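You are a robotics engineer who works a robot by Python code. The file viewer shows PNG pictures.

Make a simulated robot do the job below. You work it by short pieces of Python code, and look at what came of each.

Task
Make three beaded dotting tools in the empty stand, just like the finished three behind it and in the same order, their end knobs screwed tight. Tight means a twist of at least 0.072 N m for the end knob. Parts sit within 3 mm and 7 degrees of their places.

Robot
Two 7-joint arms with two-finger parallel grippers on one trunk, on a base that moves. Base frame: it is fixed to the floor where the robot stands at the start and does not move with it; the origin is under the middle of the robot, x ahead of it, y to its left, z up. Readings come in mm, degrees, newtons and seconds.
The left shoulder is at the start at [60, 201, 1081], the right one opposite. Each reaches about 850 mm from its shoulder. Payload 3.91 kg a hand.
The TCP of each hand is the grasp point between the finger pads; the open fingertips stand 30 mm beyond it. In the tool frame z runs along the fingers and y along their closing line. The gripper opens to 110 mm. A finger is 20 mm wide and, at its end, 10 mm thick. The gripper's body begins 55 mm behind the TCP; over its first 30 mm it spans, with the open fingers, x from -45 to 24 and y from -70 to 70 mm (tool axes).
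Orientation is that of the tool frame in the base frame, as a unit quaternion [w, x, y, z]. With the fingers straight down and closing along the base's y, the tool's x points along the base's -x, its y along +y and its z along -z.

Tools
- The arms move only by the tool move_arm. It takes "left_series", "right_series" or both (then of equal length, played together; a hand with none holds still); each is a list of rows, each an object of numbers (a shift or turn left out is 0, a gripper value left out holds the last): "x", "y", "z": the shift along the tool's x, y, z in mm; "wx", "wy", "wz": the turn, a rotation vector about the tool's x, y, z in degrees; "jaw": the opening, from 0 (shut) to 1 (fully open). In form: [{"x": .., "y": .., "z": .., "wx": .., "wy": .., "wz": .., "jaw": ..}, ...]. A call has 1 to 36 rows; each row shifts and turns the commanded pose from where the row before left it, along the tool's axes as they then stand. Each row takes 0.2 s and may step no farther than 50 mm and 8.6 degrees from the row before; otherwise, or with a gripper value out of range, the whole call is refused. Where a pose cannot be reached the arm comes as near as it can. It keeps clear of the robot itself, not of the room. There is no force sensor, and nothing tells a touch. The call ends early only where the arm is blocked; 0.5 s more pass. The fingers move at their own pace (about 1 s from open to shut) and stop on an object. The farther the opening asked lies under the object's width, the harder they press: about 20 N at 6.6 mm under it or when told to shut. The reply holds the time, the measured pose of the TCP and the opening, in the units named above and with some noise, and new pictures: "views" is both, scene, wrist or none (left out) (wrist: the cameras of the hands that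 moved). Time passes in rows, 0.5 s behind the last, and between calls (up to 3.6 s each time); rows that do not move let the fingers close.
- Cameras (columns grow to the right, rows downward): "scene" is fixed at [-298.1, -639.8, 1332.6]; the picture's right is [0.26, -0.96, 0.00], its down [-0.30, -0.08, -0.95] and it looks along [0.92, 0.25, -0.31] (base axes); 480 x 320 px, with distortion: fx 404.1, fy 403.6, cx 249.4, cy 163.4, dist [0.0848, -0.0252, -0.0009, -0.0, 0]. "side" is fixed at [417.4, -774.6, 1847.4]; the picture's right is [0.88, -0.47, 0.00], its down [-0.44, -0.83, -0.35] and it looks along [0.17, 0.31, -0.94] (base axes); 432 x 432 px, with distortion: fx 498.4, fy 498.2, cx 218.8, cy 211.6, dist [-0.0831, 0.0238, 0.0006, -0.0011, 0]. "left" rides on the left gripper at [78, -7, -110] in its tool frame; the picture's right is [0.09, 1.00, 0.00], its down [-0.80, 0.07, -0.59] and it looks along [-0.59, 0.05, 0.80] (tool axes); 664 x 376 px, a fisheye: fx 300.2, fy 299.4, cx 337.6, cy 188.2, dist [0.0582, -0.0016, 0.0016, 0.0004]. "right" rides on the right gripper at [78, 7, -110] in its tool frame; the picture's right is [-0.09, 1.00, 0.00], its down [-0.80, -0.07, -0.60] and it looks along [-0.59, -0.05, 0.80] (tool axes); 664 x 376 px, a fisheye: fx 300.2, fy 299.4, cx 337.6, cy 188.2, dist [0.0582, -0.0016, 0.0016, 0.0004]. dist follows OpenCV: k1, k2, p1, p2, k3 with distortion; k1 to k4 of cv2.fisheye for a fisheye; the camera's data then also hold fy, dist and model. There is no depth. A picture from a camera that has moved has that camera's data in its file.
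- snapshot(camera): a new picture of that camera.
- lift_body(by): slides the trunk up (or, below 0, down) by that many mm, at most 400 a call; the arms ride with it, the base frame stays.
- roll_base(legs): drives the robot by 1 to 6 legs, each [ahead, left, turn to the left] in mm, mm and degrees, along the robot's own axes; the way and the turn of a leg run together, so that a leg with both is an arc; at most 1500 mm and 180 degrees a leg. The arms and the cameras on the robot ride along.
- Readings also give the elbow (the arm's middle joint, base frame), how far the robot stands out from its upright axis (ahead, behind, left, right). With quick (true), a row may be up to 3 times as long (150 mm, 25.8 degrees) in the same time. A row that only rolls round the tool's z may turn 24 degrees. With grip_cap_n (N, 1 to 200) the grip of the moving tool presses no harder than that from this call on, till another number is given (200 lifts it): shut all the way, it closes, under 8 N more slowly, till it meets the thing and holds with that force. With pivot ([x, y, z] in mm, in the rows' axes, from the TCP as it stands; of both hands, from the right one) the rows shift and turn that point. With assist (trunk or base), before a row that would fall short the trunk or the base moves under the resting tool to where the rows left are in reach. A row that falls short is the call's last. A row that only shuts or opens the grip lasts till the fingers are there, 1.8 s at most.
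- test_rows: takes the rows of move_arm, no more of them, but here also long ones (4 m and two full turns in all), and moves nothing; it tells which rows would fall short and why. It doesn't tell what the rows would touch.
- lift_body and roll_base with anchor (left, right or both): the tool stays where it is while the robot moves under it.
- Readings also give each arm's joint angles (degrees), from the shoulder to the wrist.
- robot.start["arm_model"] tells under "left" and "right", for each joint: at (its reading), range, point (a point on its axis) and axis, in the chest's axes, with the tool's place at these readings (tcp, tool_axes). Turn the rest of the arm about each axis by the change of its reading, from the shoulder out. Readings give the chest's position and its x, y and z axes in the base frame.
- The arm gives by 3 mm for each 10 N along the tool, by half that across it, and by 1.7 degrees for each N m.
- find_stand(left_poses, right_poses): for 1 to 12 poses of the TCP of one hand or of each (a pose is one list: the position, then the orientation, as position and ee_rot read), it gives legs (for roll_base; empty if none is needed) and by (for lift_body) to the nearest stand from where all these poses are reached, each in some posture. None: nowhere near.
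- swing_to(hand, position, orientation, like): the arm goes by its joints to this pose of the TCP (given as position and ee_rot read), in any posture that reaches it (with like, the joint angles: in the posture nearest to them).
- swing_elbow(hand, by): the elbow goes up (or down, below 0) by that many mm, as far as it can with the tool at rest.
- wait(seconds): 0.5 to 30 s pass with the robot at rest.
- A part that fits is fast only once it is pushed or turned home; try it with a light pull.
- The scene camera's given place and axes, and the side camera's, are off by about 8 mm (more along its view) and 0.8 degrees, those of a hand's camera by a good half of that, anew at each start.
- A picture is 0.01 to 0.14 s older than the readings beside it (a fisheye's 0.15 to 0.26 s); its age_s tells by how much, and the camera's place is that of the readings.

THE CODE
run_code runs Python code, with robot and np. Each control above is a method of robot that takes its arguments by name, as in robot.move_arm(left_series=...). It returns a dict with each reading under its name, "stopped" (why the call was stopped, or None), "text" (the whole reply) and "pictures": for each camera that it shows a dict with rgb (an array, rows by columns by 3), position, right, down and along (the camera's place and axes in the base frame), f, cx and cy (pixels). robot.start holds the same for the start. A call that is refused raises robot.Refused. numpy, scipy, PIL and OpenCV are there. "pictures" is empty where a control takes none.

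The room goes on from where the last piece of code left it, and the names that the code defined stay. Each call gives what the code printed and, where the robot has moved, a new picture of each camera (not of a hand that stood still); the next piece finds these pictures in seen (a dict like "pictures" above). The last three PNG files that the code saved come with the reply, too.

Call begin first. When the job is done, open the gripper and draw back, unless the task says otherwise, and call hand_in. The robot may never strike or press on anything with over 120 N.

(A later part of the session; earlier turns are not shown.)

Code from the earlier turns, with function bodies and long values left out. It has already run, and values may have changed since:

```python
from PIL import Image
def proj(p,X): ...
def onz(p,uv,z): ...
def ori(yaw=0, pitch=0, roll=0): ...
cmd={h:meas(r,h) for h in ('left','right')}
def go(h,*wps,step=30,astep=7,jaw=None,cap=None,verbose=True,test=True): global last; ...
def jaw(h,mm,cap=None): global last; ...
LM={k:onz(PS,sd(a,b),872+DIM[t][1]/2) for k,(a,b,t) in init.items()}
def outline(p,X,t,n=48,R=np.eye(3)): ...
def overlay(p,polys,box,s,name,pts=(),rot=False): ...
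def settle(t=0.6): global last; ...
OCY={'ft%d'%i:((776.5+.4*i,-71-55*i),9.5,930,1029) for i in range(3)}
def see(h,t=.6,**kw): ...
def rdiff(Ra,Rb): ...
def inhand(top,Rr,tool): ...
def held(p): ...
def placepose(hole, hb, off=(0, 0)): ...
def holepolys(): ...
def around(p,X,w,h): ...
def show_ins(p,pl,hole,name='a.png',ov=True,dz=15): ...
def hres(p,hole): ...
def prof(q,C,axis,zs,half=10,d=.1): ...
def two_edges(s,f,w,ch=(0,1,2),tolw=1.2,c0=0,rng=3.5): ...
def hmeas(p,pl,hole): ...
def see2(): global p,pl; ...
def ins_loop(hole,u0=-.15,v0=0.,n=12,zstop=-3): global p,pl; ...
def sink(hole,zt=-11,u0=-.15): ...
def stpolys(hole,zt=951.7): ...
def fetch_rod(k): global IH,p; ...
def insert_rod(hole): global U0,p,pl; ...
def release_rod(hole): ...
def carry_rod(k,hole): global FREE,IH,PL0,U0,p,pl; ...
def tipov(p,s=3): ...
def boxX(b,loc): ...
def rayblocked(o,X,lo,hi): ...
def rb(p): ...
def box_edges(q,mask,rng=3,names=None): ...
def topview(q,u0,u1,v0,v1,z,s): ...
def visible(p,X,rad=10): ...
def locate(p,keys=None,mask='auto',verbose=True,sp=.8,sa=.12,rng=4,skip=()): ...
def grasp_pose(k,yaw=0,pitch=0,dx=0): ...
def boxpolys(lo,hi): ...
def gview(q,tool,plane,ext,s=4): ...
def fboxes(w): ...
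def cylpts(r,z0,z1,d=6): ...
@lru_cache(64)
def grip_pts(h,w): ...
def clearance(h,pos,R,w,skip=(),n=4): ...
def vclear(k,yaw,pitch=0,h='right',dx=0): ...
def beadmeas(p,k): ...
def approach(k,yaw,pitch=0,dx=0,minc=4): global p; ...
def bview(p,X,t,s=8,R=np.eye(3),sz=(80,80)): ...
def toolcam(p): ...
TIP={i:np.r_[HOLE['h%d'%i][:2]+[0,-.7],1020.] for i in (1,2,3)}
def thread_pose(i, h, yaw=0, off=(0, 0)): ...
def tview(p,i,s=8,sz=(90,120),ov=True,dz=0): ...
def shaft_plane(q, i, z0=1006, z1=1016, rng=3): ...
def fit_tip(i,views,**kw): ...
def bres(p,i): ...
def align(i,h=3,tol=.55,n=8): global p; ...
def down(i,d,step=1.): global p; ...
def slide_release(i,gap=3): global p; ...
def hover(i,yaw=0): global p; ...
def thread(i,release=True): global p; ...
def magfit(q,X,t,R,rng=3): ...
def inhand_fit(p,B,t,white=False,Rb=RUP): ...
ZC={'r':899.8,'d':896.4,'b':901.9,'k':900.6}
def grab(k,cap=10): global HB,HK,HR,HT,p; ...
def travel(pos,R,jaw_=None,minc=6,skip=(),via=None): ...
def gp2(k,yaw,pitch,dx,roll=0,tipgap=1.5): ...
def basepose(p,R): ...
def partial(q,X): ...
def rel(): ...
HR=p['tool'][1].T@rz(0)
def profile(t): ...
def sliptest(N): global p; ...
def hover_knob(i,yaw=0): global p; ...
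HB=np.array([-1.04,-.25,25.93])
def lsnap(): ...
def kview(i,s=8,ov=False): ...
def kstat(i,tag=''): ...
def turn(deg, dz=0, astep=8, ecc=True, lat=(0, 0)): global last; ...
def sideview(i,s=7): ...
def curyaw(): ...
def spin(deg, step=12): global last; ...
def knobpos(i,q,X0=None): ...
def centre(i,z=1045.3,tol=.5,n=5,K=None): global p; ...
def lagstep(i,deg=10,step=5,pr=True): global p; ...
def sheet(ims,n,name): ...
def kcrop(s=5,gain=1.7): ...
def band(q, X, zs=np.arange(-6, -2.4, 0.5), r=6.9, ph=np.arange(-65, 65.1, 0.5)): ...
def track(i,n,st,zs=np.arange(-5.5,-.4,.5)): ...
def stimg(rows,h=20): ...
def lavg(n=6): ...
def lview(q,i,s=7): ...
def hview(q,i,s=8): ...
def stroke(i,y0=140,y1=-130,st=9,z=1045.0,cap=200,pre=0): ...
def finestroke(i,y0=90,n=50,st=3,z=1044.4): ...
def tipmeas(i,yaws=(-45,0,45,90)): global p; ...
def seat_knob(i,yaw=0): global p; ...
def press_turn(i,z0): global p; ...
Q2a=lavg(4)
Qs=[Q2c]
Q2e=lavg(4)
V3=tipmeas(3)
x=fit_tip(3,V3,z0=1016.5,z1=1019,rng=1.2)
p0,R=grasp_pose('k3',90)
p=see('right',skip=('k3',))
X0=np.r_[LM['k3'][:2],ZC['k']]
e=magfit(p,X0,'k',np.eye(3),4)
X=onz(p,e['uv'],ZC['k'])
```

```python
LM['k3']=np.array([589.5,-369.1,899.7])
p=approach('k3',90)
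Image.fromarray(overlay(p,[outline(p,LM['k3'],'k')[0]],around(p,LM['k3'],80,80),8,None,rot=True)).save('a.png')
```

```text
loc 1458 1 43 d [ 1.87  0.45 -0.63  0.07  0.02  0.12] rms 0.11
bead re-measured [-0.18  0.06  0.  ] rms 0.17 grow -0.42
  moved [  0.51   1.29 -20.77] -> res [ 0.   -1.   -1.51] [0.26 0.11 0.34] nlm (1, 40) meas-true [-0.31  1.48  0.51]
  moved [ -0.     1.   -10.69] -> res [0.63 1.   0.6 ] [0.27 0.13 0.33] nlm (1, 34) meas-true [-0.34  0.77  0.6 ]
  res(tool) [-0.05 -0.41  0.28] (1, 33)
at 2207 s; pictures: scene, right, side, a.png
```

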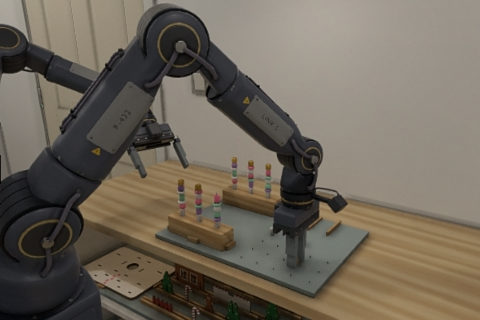

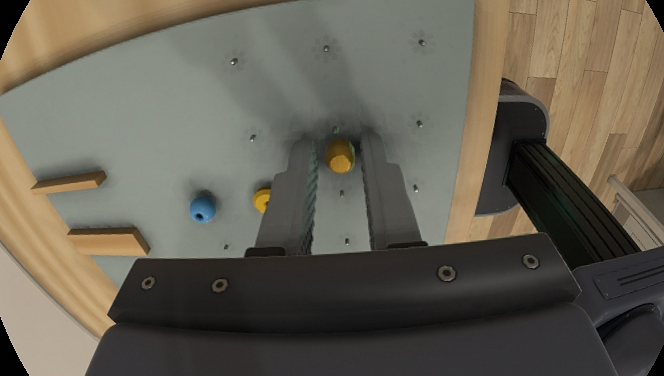

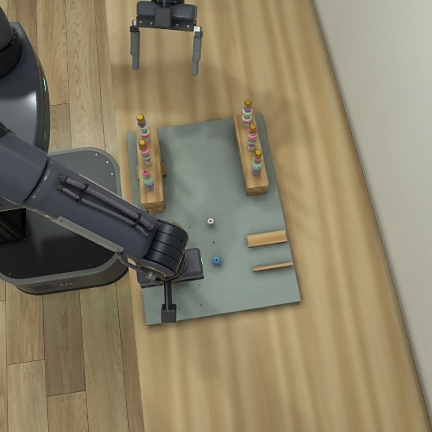

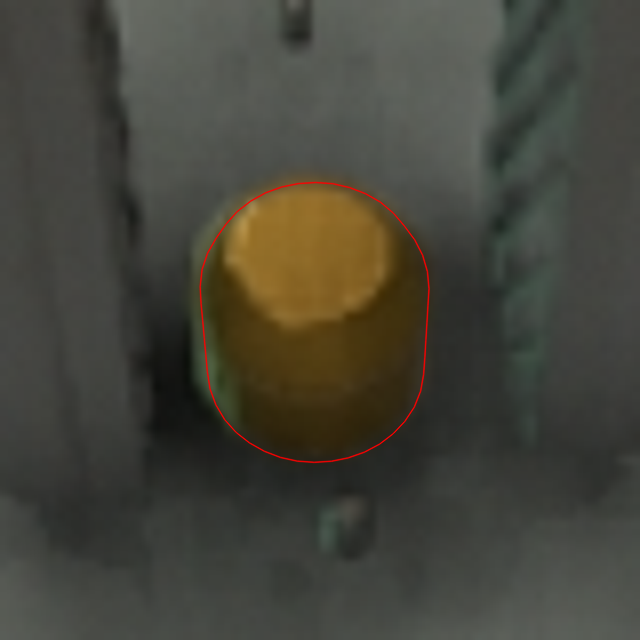

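```python
grab('k3',15); print(HB); HB[1]=-0.2
print(HR)
p1,R1=thread_pose(3,19,0); print(p1,rdiff(R1,ori(0)))
hover_knob(3)
print(bres(p,3))
Image.fromarray(kview(3,9,True)).save('b.png')
```

```text
width 13.9
expected in hand [-0.37  0.15 25.77]
in hand [-0.27 -0.31 25.77] rms 0.30 grow -0.03 w 13.9
[-0.27 -0.31 25.77]
[[ 0.01 -1.   -0.01]
 [-1.   -0.01  0.01]
 [-0.01  0.01 -1.  ]]
[ 565.3  -183.02 1071.87] [ 0.35 -0.37 -0.  ]
loc 1464 2 75 d [ 0.41  0.96 -0.74  0.03  0.03  0.06] rms 0.08
  moved [2.15 0.97 2.21] -> res [ 0.33  0.22 -0.07] [-0.21 -0.27  0.04] nlm (2, 74) meas-true [-0.47  0.31  0.4 ]
  moved [-0.33 -0.22  0.07] -> res [ 0.8  -0.96  0.16] [0.21 0.08 0.05] nlm (2, 74) meas-true [-0.57  0.45  1.27]
in hand now [-0.4  -0.27 25.77] rms 0.23720566866174875
[ 0.75 -0.84 19.16]
at 2219 s; pictures: scene, right, side, a.png, c.png, b.png
```

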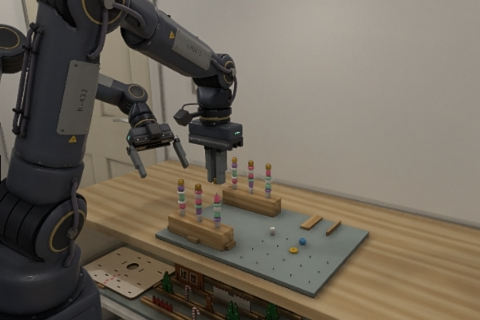

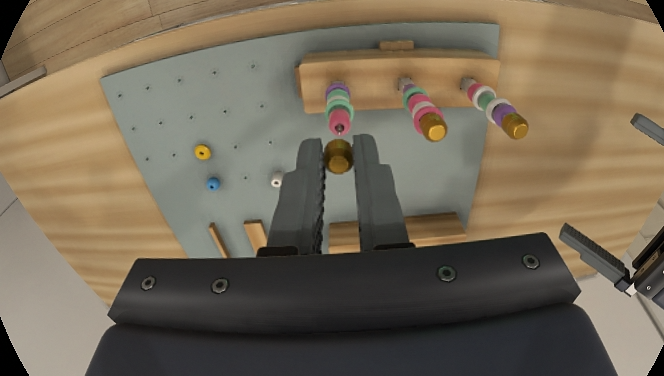

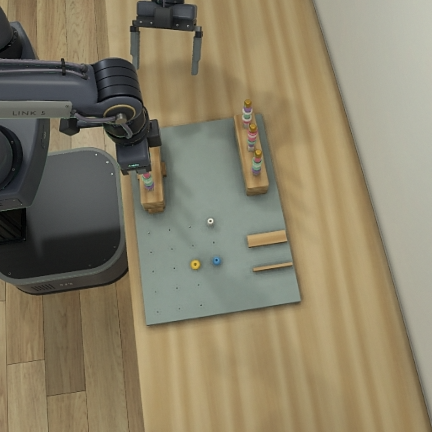

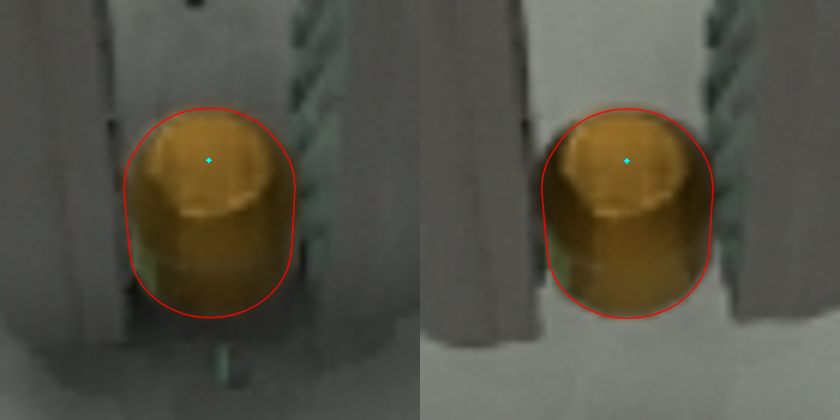

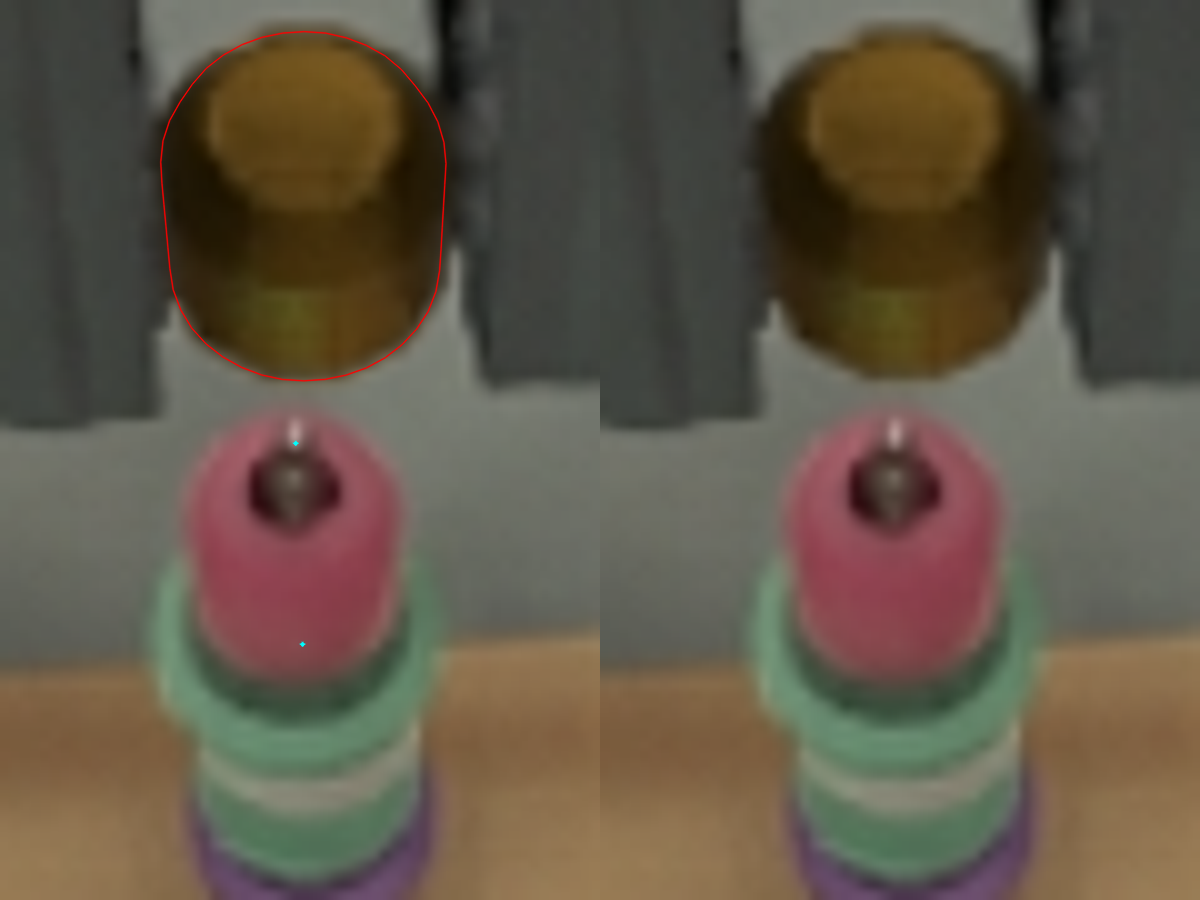

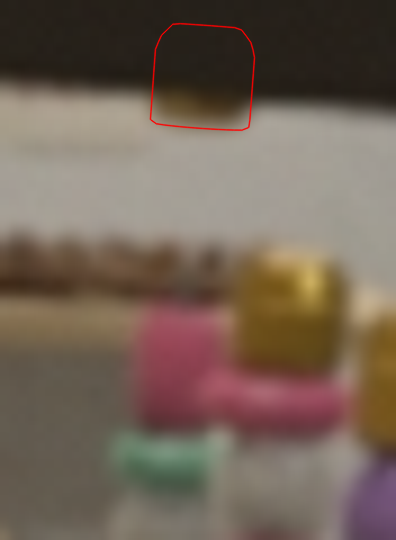

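```python
HB[0]=-0.33
seat_knob(3)
```

```text
res [-0.29  0.7   2.13] (2, 73)
  res [-0.02 -0.06  2.33] (2, 73)
  aligned [-0.02 -0.06 -0.17]
start res [-0.02 -0.06  2.33] true-cmd [-1.25 -1.02 -3.27] yawlag 0.65 slip [ 0.07 -0.06] w 13.9 (2, 73) J7 5.0
0 res [-0.49 -0.13  1.36] true-cmd [-1.74 -1.08 -3.14] yawlag 0.64 slip [ 0.05 -0.06] w 13.9 (2, 70) J7 5.0
1 res [-0.76 -0.53  0.69] true-cmd [-2.   -1.51 -2.72] yawlag 0.66 slip [ 0.01 -0.07] w 13.9 (2, 70) J7 5.0
2 res [ 0.07  0.03 -0.29] true-cmd [-1.53 -0.95 -2.6 ] yawlag 0.66 slip [ 0.02 -0.11] w 13.9 (2, 71) J7 5.1
3 res [ 0.38  0.75 -1.6 ] true-cmd [-1.25 -0.2  -2.81] yawlag 0.65 slip [ 0.02 -0.08] w 13.9 (2, 71) J7 5.1
4 res [-0.22 -1.02 -2.29] true-cmd [-1.86 -1.62 -2.4 ] yawlag 0.66 slip [ 0.01 -0.04] w 13.9 (2, 70) J7 4.9
5 res [ 0.37 -0.48 -4.02] true-cmd [-1.25 -1.58 -3.03] yawlag 0.65 slip [-0.03 -0.07] w 13.9 (2, 70) J7 4.9
6 res [-0.04 -0.79 -4.86] true-cmd [-1.66 -1.9  -2.77] yawlag 0.66 slip [-0.05 -0.06] w 13.9 (2, 70) J7 4.9
7 res [ 0.48 -0.15 -5.74] true-cmd [-1.14 -1.61 -2.55] yawlag 0.64 slip [-0.04 -0.05] w 13.9 (2, 70) J7 5.0
8 res [-0.07  0.63 -6.43] true-cmd [-1.72 -0.79 -2.14] yawlag 0.61 slip [-0.11 -0.08] w 13.9 (2, 70) J7 5.1
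at 2232 s; pictures: scene, right, side, b.png, a.png
```

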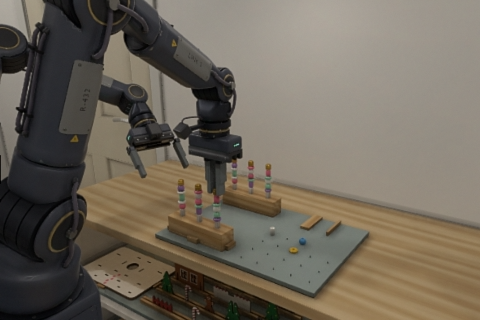

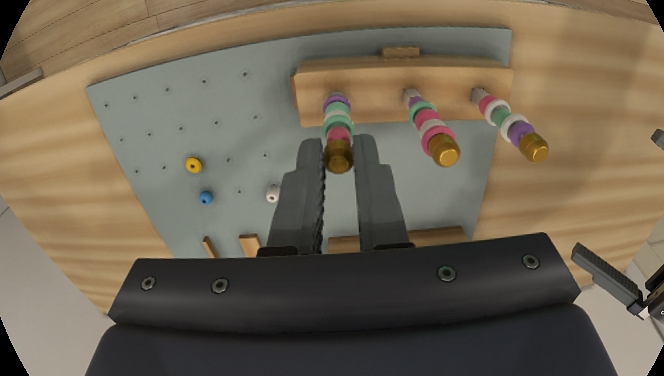

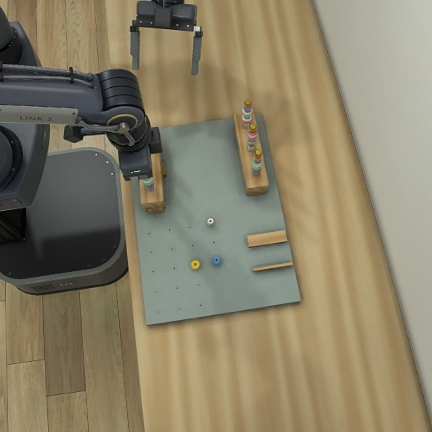

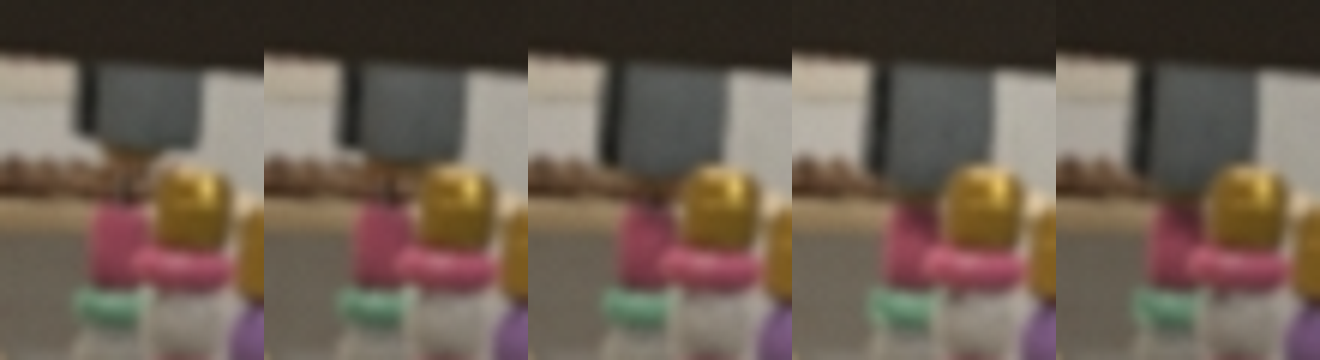

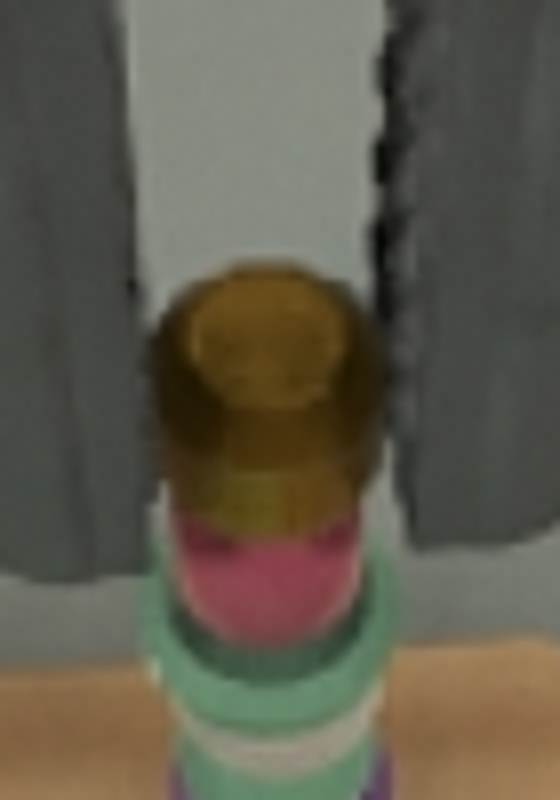

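```python
press_turn(3,-2.7)
```

```text
dn res [-0.08  0.6  -6.43] true-cmd [-1.73 -0.51 -1.34] yawlag 0.62 slip [-0.1  -0.08] w 13.9 (2, 70) J7 5.1
turn res [ 0.15 -0.91 -6.57] true-cmd [-1.43 -2.   -1.48] yawlag 0.43 slip [-0.16 -0.09] w 13.9 (0, 58) J7 44.5
turn res [-0.84 -1.47 -6.82] true-cmd [-2.56 -2.51 -1.73] yawlag 0.38 slip [-0.18 -0.11] w 13.9 (1, 33) J7 82.7
turn res [-1.53 -1.37 -6.53] true-cmd [-3.03 -2.46 -1.44] yawlag 0.56 slip [ 0.11 -0.05] w 13.9 (2, 33) J7 121.1
at 2239 s; pictures: scene, right, side, b.png
```

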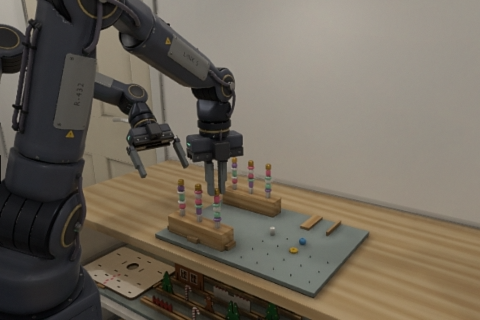

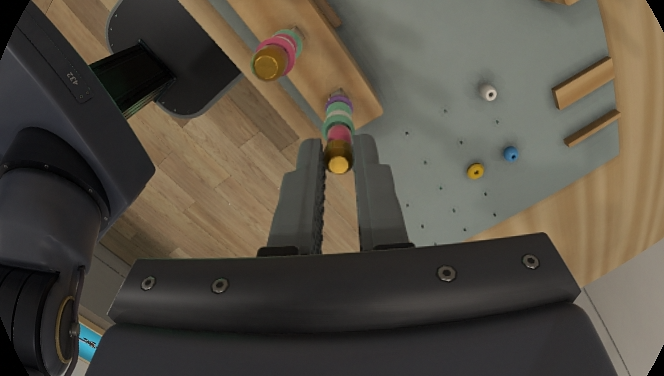

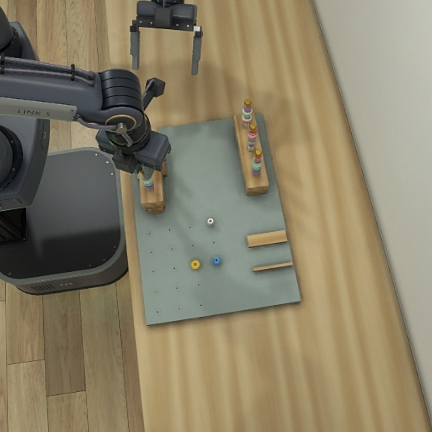

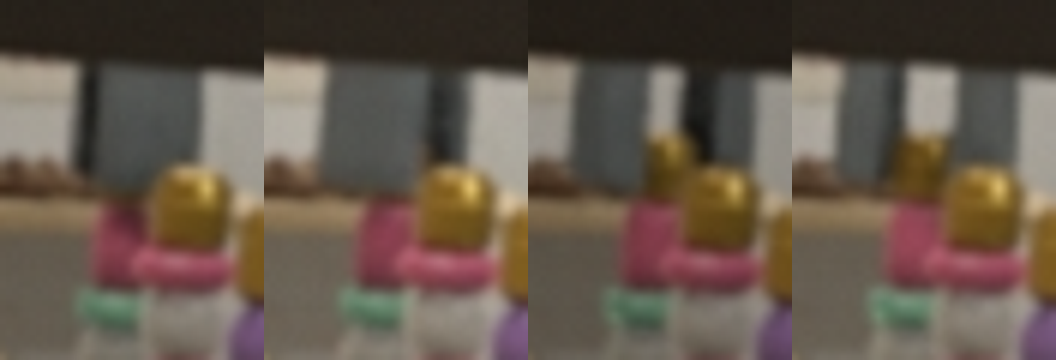

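```python
jaw('right',26); settle(.5); Q3=[lavg(4)]; Rs=[]
for k in range(3):
    KZ=1021.7-.35*k
    Rs.append(stroke(3,150,-120,9,z=1045.2,pre=180)); jaw('right',26); settle(.5); Q3.append(lavg(4))
Image.fromarray(np.vstack([np.vstack([stimg(r,16),np.zeros((8,1044,3),np.uint8)]) for r in Rs])).save('a.png')
Image.fromarray(np.hstack([lview(q,3,7) for q in Q3])).save('b.png')
```

```text
knob [ 565.73 -182.82] rms 0.34 res [-1.69  0.07  0.64] (0, 32) yaw 150.0
  knob [ 565.52 -183.59] rms 0.26 res [ 0.42 -0.77  0.68] (0, 33) yaw 150.0
stroke: w0 14.1 W 14.0 14.0 lag 0.66 [0.79 0.68 0.94 0.47 0.68 0.49 0.74 0.51 0.59 0.71] end [ 565.75 -184.79 1045.06]
  knob [ 565.97 -182.69] rms 0.28 res [-0.26  0.09 -0.79] (0, 33) yaw 150.0
stroke: w0 13.6 W 13.6 13.6 lag 0.65 [0.4  0.81 0.51 0.65 0.37 0.59 0.74 0.77 0.86 0.81] end [ 566.52 -184.4  1044.18]
  knob [ 565.85 -182.97] rms 0.25 res [ 0.72 -0.13  0.54] (0, 33) yaw 150.0
stroke: w0 13.8 W 13.8 13.8 lag 0.56 [0.54 0.25 0.73 0.46 0.77 0.56 0.79 0.4  0.44 0.67] end [ 566.95 -184.7  1044.88]
at 2315 s; pictures: scene, right, side, a.png, b.png
```

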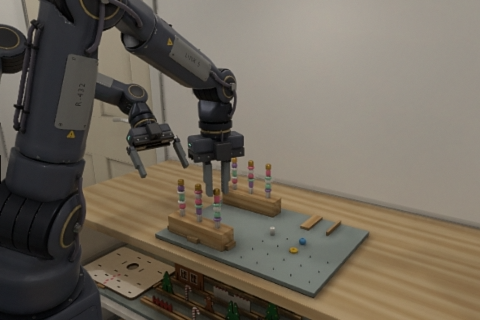

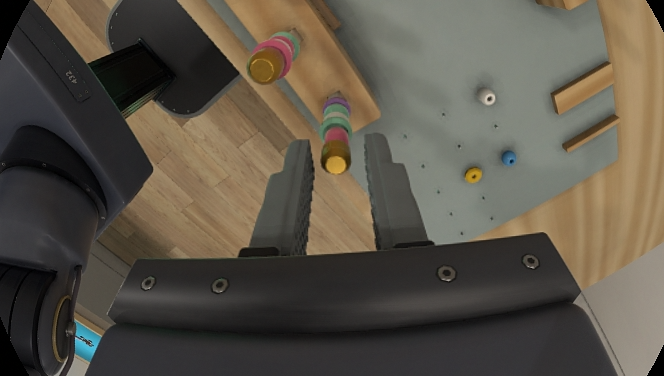

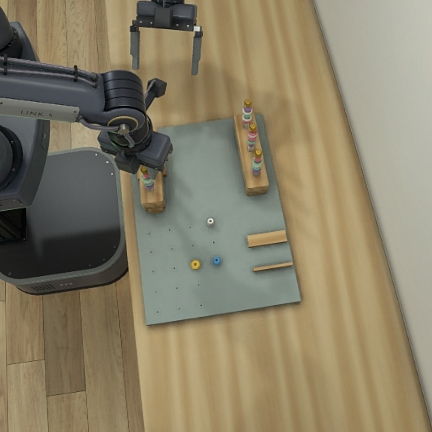

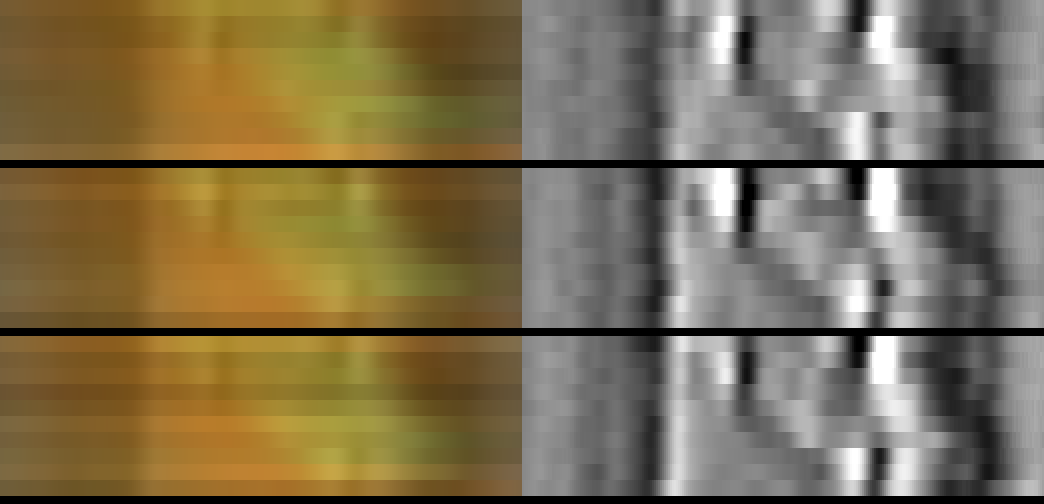

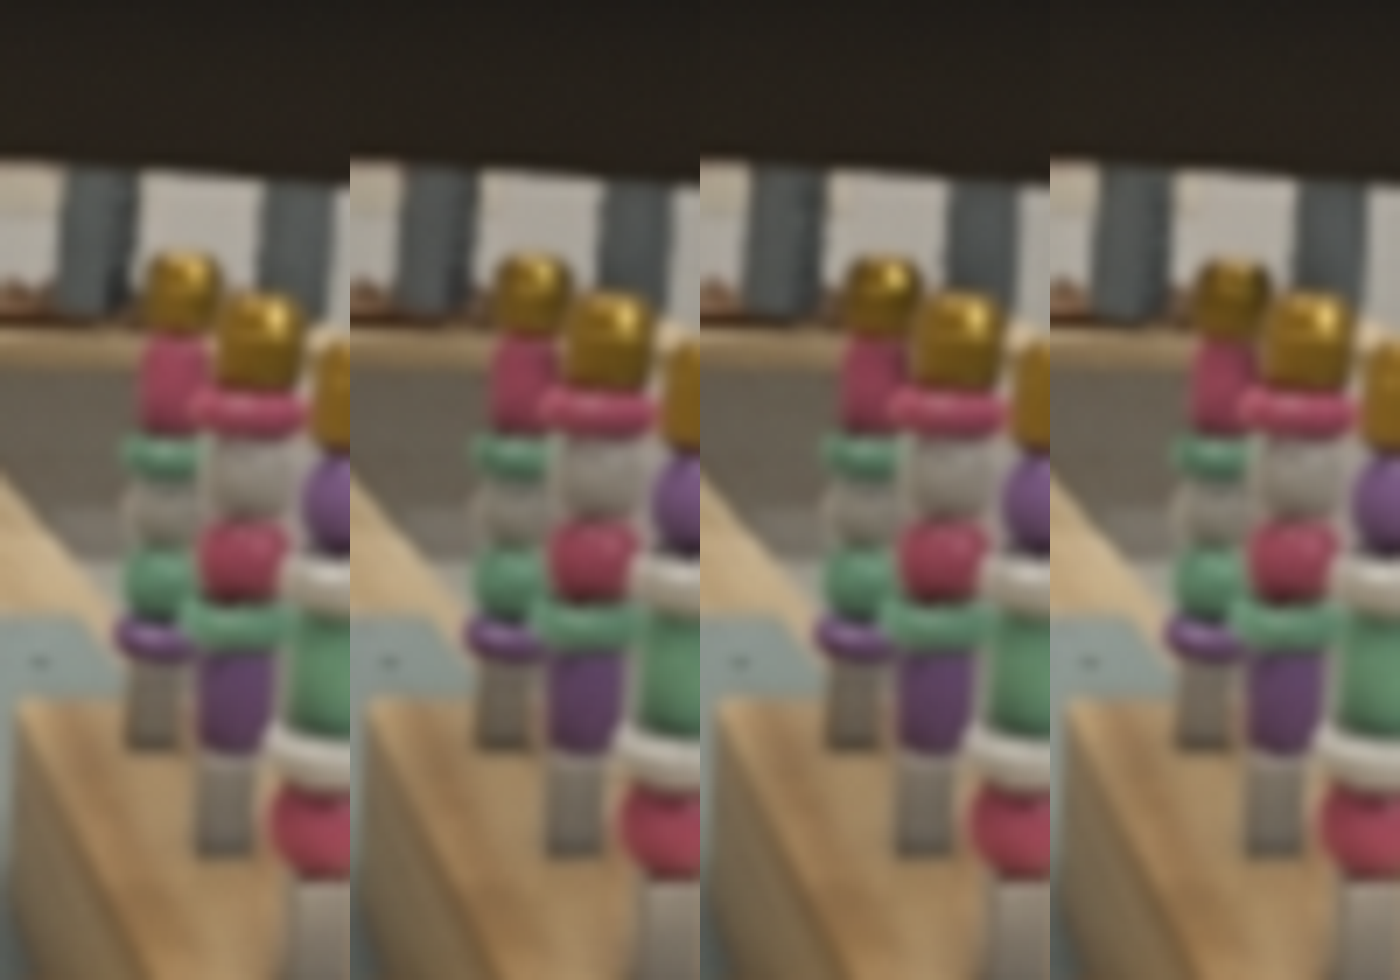

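```python
Rs=[]
for k in range(2):
    KZ=1020.7-.35*k
    Rs.append(stroke(3,150,-120,9,z=1045.0,pre=180)); jaw('right',26); settle(.5); Q3.append(lavg(4))
KZ=1020.3
L3a,W3a=finestroke(3,70,50,z=1044.6)
Image.fromarray(np.hstack([lview(q,3,7) for q in (Q3[0],Q3[3],Q3[-1])])).save('b.png')
```

```text
knob [ 565.71 -183.33] rms 0.39 res [ 0.26 -0.53  0.21] (0, 33) yaw 150.0
stroke: w0 13.4 W 13.4 13.4 lag 0.70 [0.66 0.47 0.72 0.78 0.68 0.67 0.67 0.79 0.7  0.83] end [ 565.51 -185.12 1044.83]
  knob [ 565.75 -183.31] rms 0.43 res [ 0.18 -0.94  0.64] (0, 33) yaw 150.0
  knob [ 565.71 -183.37] rms 0.34 res [ 0.24  0.19 -0.93] (0, 32) yaw 150.0
  knob [ 565.84 -183.22] rms 0.32 res [-0.32  0.17  0.17] (0, 32) yaw 150.0
stroke: w0 13.7 W 13.7 13.7 lag 0.55 [0.57 0.45 0.76 0.52 0.49 0.49 0.48 0.51 0.5  0.77] end [ 565.95 -183.42 1045.45]
  knob [ 565.84 -182.98] rms 0.37 res [ 0.16  1.16 -0.46] (0, 48) yaw 70.0
  knob [ 565.98 -182.66] rms 0.41 res [-0.45 -0.53  1.08] (0, 49) yaw 70.0
  knob [ 566.07 -183.17] rms 0.47 res [0.21 0.08 0.05] (1, 49) yaw 70.0
grip 13.9
W [13.9, 13.9, 13.5, 13.5, 13.5, 13.5, 13.5, 13.5, 13.5, 13.5, 13.5, 13.5, 13.5, 13.5, 13.5, 13.5, 13.5, 13.5, 13.5, 13.5, 13.5, 13.5, 13.5, 13.5, 13.5, 13.5, 13.5, 13.5, 13.5, 13.9, 13.9, 13.9, 13.9, 13.9, 13.9, 13.9, 14.0, 14.0, 14.0, 14.1, 14.1, 14.1, 14.1, 14.1, 14.1, 14.2, 14.2, 14.2, 14.2, 14.0]
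lag [0.79 0.82 0.89 0.93 0.9  0.9  0.51 0.81 0.84 0.92 0.49 0.79 0.61 0.8  0.89 0.94 0.59 0.84 0.93 1.02 0.65 0.74 0.84 0.93 0.69 0.78 0.64 0.47 0.86 0.77 0.86
 0.65 0.51 0.78 0.87 0.75 0.84 0.95 0.65 0.94 0.73 1.02 0.65 0.99 1.03 0.56 0.84 0.89 0.43 0.65] mean 0.78 p80 0.92 max 1.03
x in hand [0.9 0.8 0.5 0.7 0.7 0.6 0.8 0.8 1.1 1.1 0.9 1.2 1. ]
at 2429 s; pictures: scene, right, side, a.png, b.png
```

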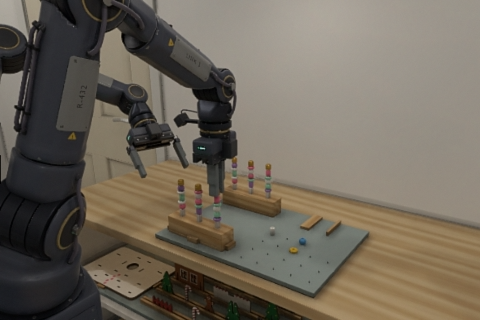

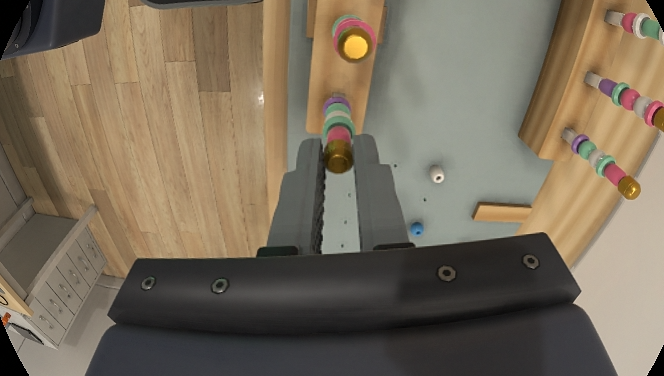

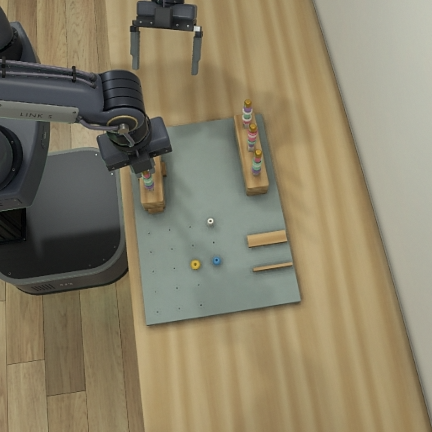

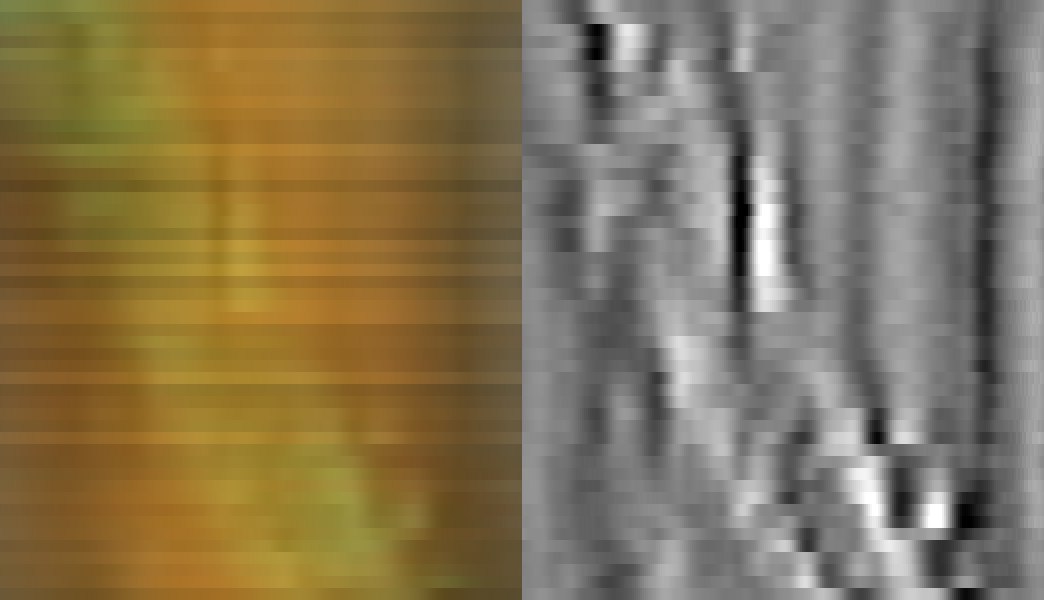

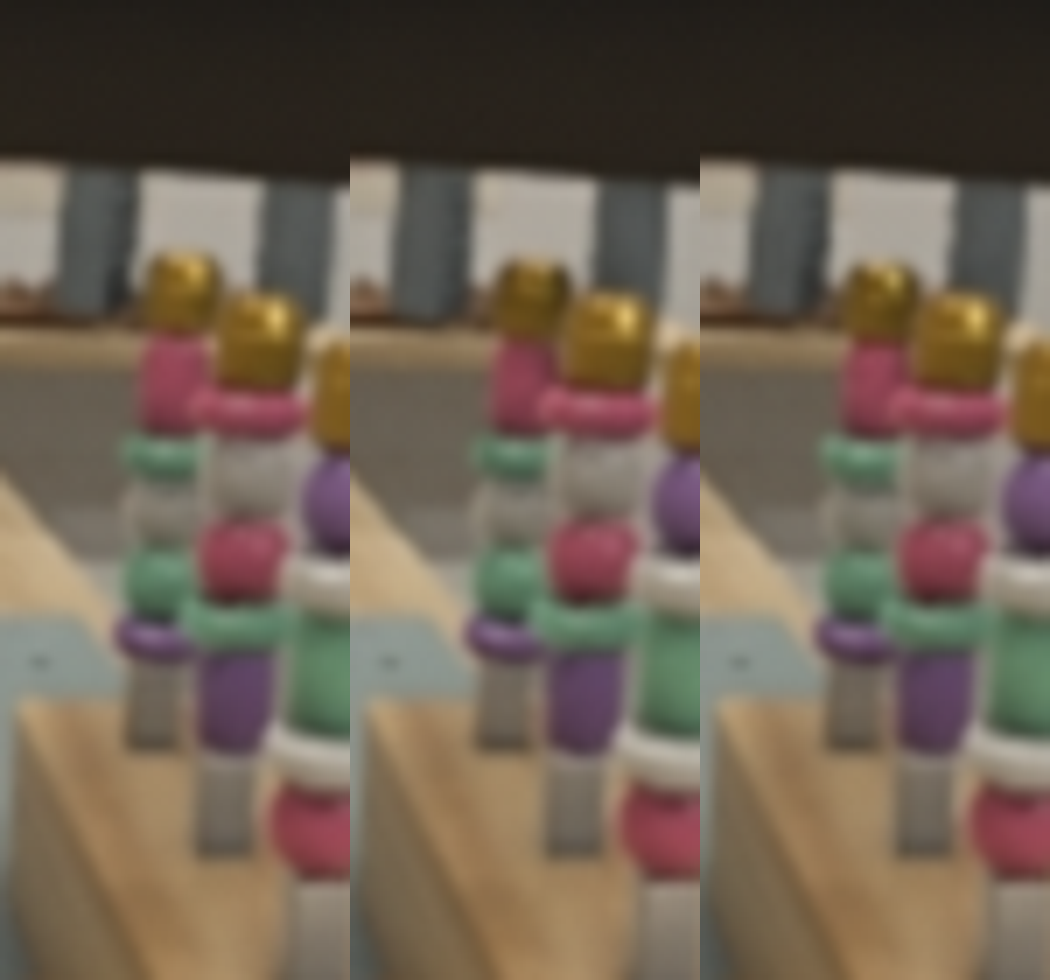

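```python
L3b,W3b=finestroke(3,70,50,z=1044.5)
a1=np.array(Image.open('a.png'))
L3c,W3c=finestroke(3,70,50,z=1044.5)
a2=np.array(Image.open('a.png'))
Image.fromarray(np.vstack([a1,np.zeros((10,1044,3),np.uint8),a2])).save('a.png')
Image.fromarray(lview(lsnap(),3,6)).save('b.png')
```

```text
knob [ 565.78 -183.22] rms 0.35 res [-0.01 -0.18 -0.14] (1, 49) yaw 70.0
grip 14.2
W [14.2, 14.2, 14.2, 14.2, 14.2, 14.2, 14.2, 14.3, 14.3, 14.3, 14.3, 14.3, 14.3, 14.1, 14.1, 14.1, 14.1, 14.2, 14.2, 14.2, 14.2, 14.2, 14.2, 13.9, 13.8, 14.0, 14.0, 13.9, 13.9, 13.9, 13.9, 13.9, 13.9, 13.9, 13.9, 13.9, 14.0, 13.7, 13.8, 13.8, 13.8, 13.8, 13.9, 13.9, 13.9, 14.0, 14.0, 14.1, 14.1, 14.0]
lag [0.62 0.91 0.75 0.82 0.91 0.62 1.02 0.54 0.82 0.94 0.98 0.62 0.94 0.61 0.95 1.03 0.7  0.78 0.85 0.98 1.02 0.95 1.01 0.66 0.85 0.92 0.6  0.87 0.97 0.76 0.89
 0.99 0.75 0.61 0.94 0.72 1.07 0.62 0.95 1.07 0.69 0.95 0.76 0.91 0.78 0.96 0.66 0.86 0.65 0.64] mean 0.83 p80 0.96 max 1.07
x in hand [ 0.8  0.5  0.2  0.3 -0.1  0.3  0.2  0.3  0.4  0.7  0.7  1.4  1.9]
  knob [ 565.67 -182.76] rms 0.38 res [ 0.29 -0.71 -0.19] (0, 49) yaw 70.0
  knob [ 565.72 -182.72] rms 0.34 res [ 0.81 -0.48  0.22] (0, 49) yaw 70.0
  knob [ 566.06 -182.99] rms 0.39 res [-0.7  -0.21  0.41] (1, 49) yaw 70.0
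  knob [ 566.1  -182.95] rms 0.41 res [-0.72 -0.21  0.44] (1, 49) yaw 70.0
grip 14.4
W [14.4, 14.4, 14.4, 14.4, 14.5, 14.5, 14.5, 14.5, 14.2, 14.1, 14.0, 13.9, 13.9, 13.8, 13.8, 13.8, 13.8, 13.8, 13.8, 13.8, 14.0, 14.1, 14.0, 14.1, 14.1, 14.2, 14.2, 14.1, 14.1, 14.0, 14.0, 13.9, 13.7, 13.7, 13.8, 13.9, 14.0, 13.9, 14.0, 14.0, 14.3, 14.2, 14.2, 14.0, 13.9, 13.8, 13.8, 13.4, 13.4, 13.6]
lag [0.79 0.6  1.   1.17 0.76 0.99 0.68 0.94 0.7  0.72 0.86 0.88 0.65 0.82 0.87 0.75 1.02 0.73 0.84 0.98 0.75 0.9  0.86 0.99 0.65 0.99 0.69 0.72 0.76 0.85 0.92
 0.95 1.02 1.11 0.68 1.08 0.92 1.12 0.9  1.07 1.13 0.64 0.94 0.93 0.97 0.99 0.77 0.74 0.91 0.91] mean 0.87 p80 0.99 max 1.17
x in hand [1.3 0.8 1.7 1.6 1.6 1.  0.6 0.2 0.6 0.2 0.7 0.2 0.6]
at 2559 s; pictures: scene, side, a.png, b.png
```

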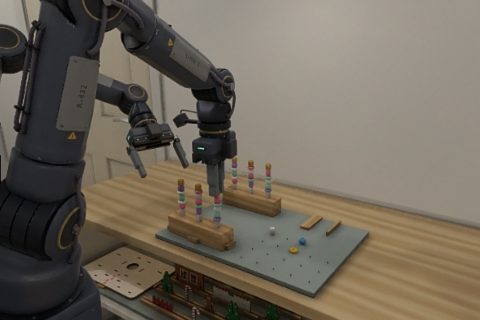

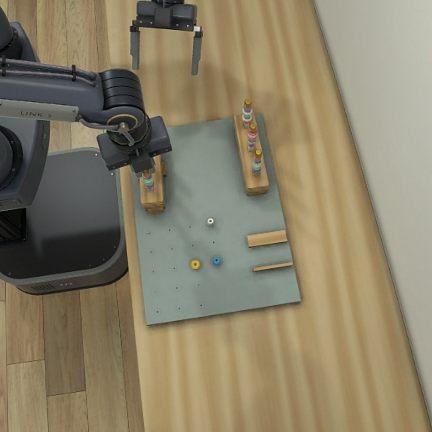

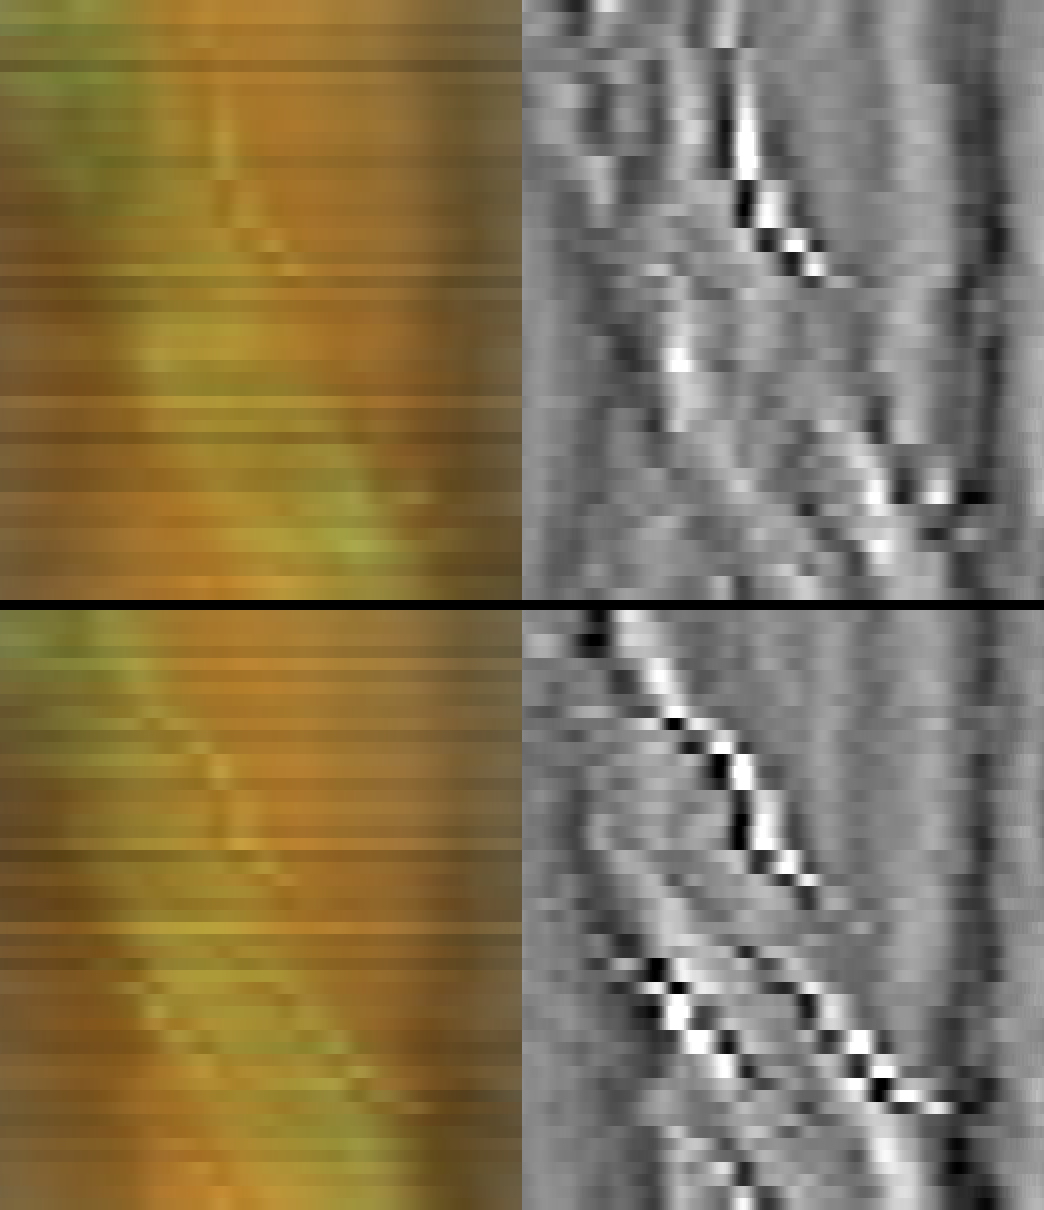

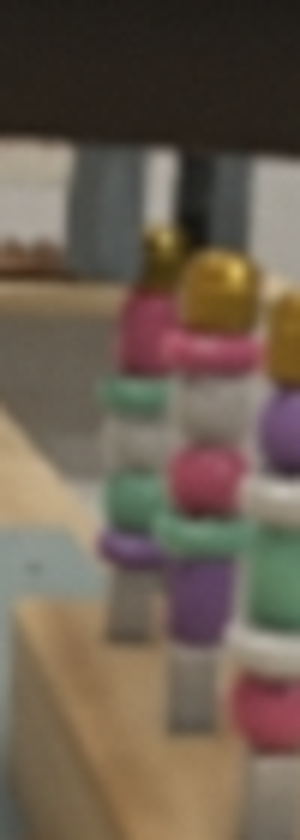

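```python
jaw('right',26); spin(curyaw()-70,15)
G3,Lf3=track(3,50,3)
print('free',np.round(Lf3,2),'mean %.2f p80 %.2f max %.2f'%(Lf3.mean(),np.percentile(Lf3,80),Lf3.max()))
L3d,W3d=finestroke(3,70,50,z=1044.4)
a2=np.array(Image.open('a.png'))
Image.fromarray(np.vstack([stimg(G3,12),np.zeros((10,1044,3),np.uint8),a2])).save('a.png')
Image.fromarray(lview(lsnap(),3,6)).save('b.png')
```

```text
free [0.92 0.91 0.89 0.9  0.88 0.85 0.84 0.84 0.81 0.84 0.85 0.85 0.87 0.86 0.84 0.82 0.82 0.83 0.84 0.84 0.84 0.85 0.86 0.86 0.83 0.86 0.84 0.86 0.87 0.85 0.88
 0.85 0.85 0.87 0.85 0.84 0.88 0.89 0.88 0.89 0.86 0.9  0.89 0.86 0.9  0.89 0.87 0.79 0.79 0.77] mean 0.86 p80 0.89 max 0.92
  knob [ 565.72 -182.93] rms 0.44 res [0.76 1.22 0.06] (0, 48) yaw 70.0
  knob [ 565.96 -183.17] rms 0.35 res [-0.43  0.36  0.49] (1, 49) yaw 70.0
grip 13.9
W [13.8, 13.8, 13.7, 13.7, 13.4, 13.7, 13.8, 13.9, 14.0, 14.0, 14.2, 14.2, 14.2, 14.0, 13.9, 13.8, 13.8, 13.7, 13.7, 13.7, 14.1, 14.2, 14.1, 14.2, 14.2, 14.3, 14.3, 14.2, 14.2, 14.2, 14.1, 14.0, 13.6, 13.6, 13.6, 14.0, 14.1, 13.7, 13.8, 14.1, 14.2, 14.1, 14.1, 14.0, 13.9, 13.9, 13.9, 13.8, 13.8, 13.8]
lag [0.87 1.06 0.74 0.95 1.05 1.16 0.81 0.8  0.79 0.67 0.99 1.11 1.1  0.88 0.9  0.96 1.03 0.84 1.01 0.86 0.85 1.01 0.98 1.14 0.79 1.12 1.19 1.17 1.14 1.13 1.1
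 1.16 1.19 0.77 1.11 1.08 1.13 0.94 1.14 0.84 0.67 1.04 1.12 1.18 1.21 1.05 0.91 1.   1.1  0.89] mean 0.99 p80 1.13 max 1.21
x in hand [1.1 1.2 0.5 0.6 0.7 0.5 0.9 0.9 0.2 0.4 0.6 1.3 1.1]
at 2681 s; pictures: scene, side, a.png, b.png
```

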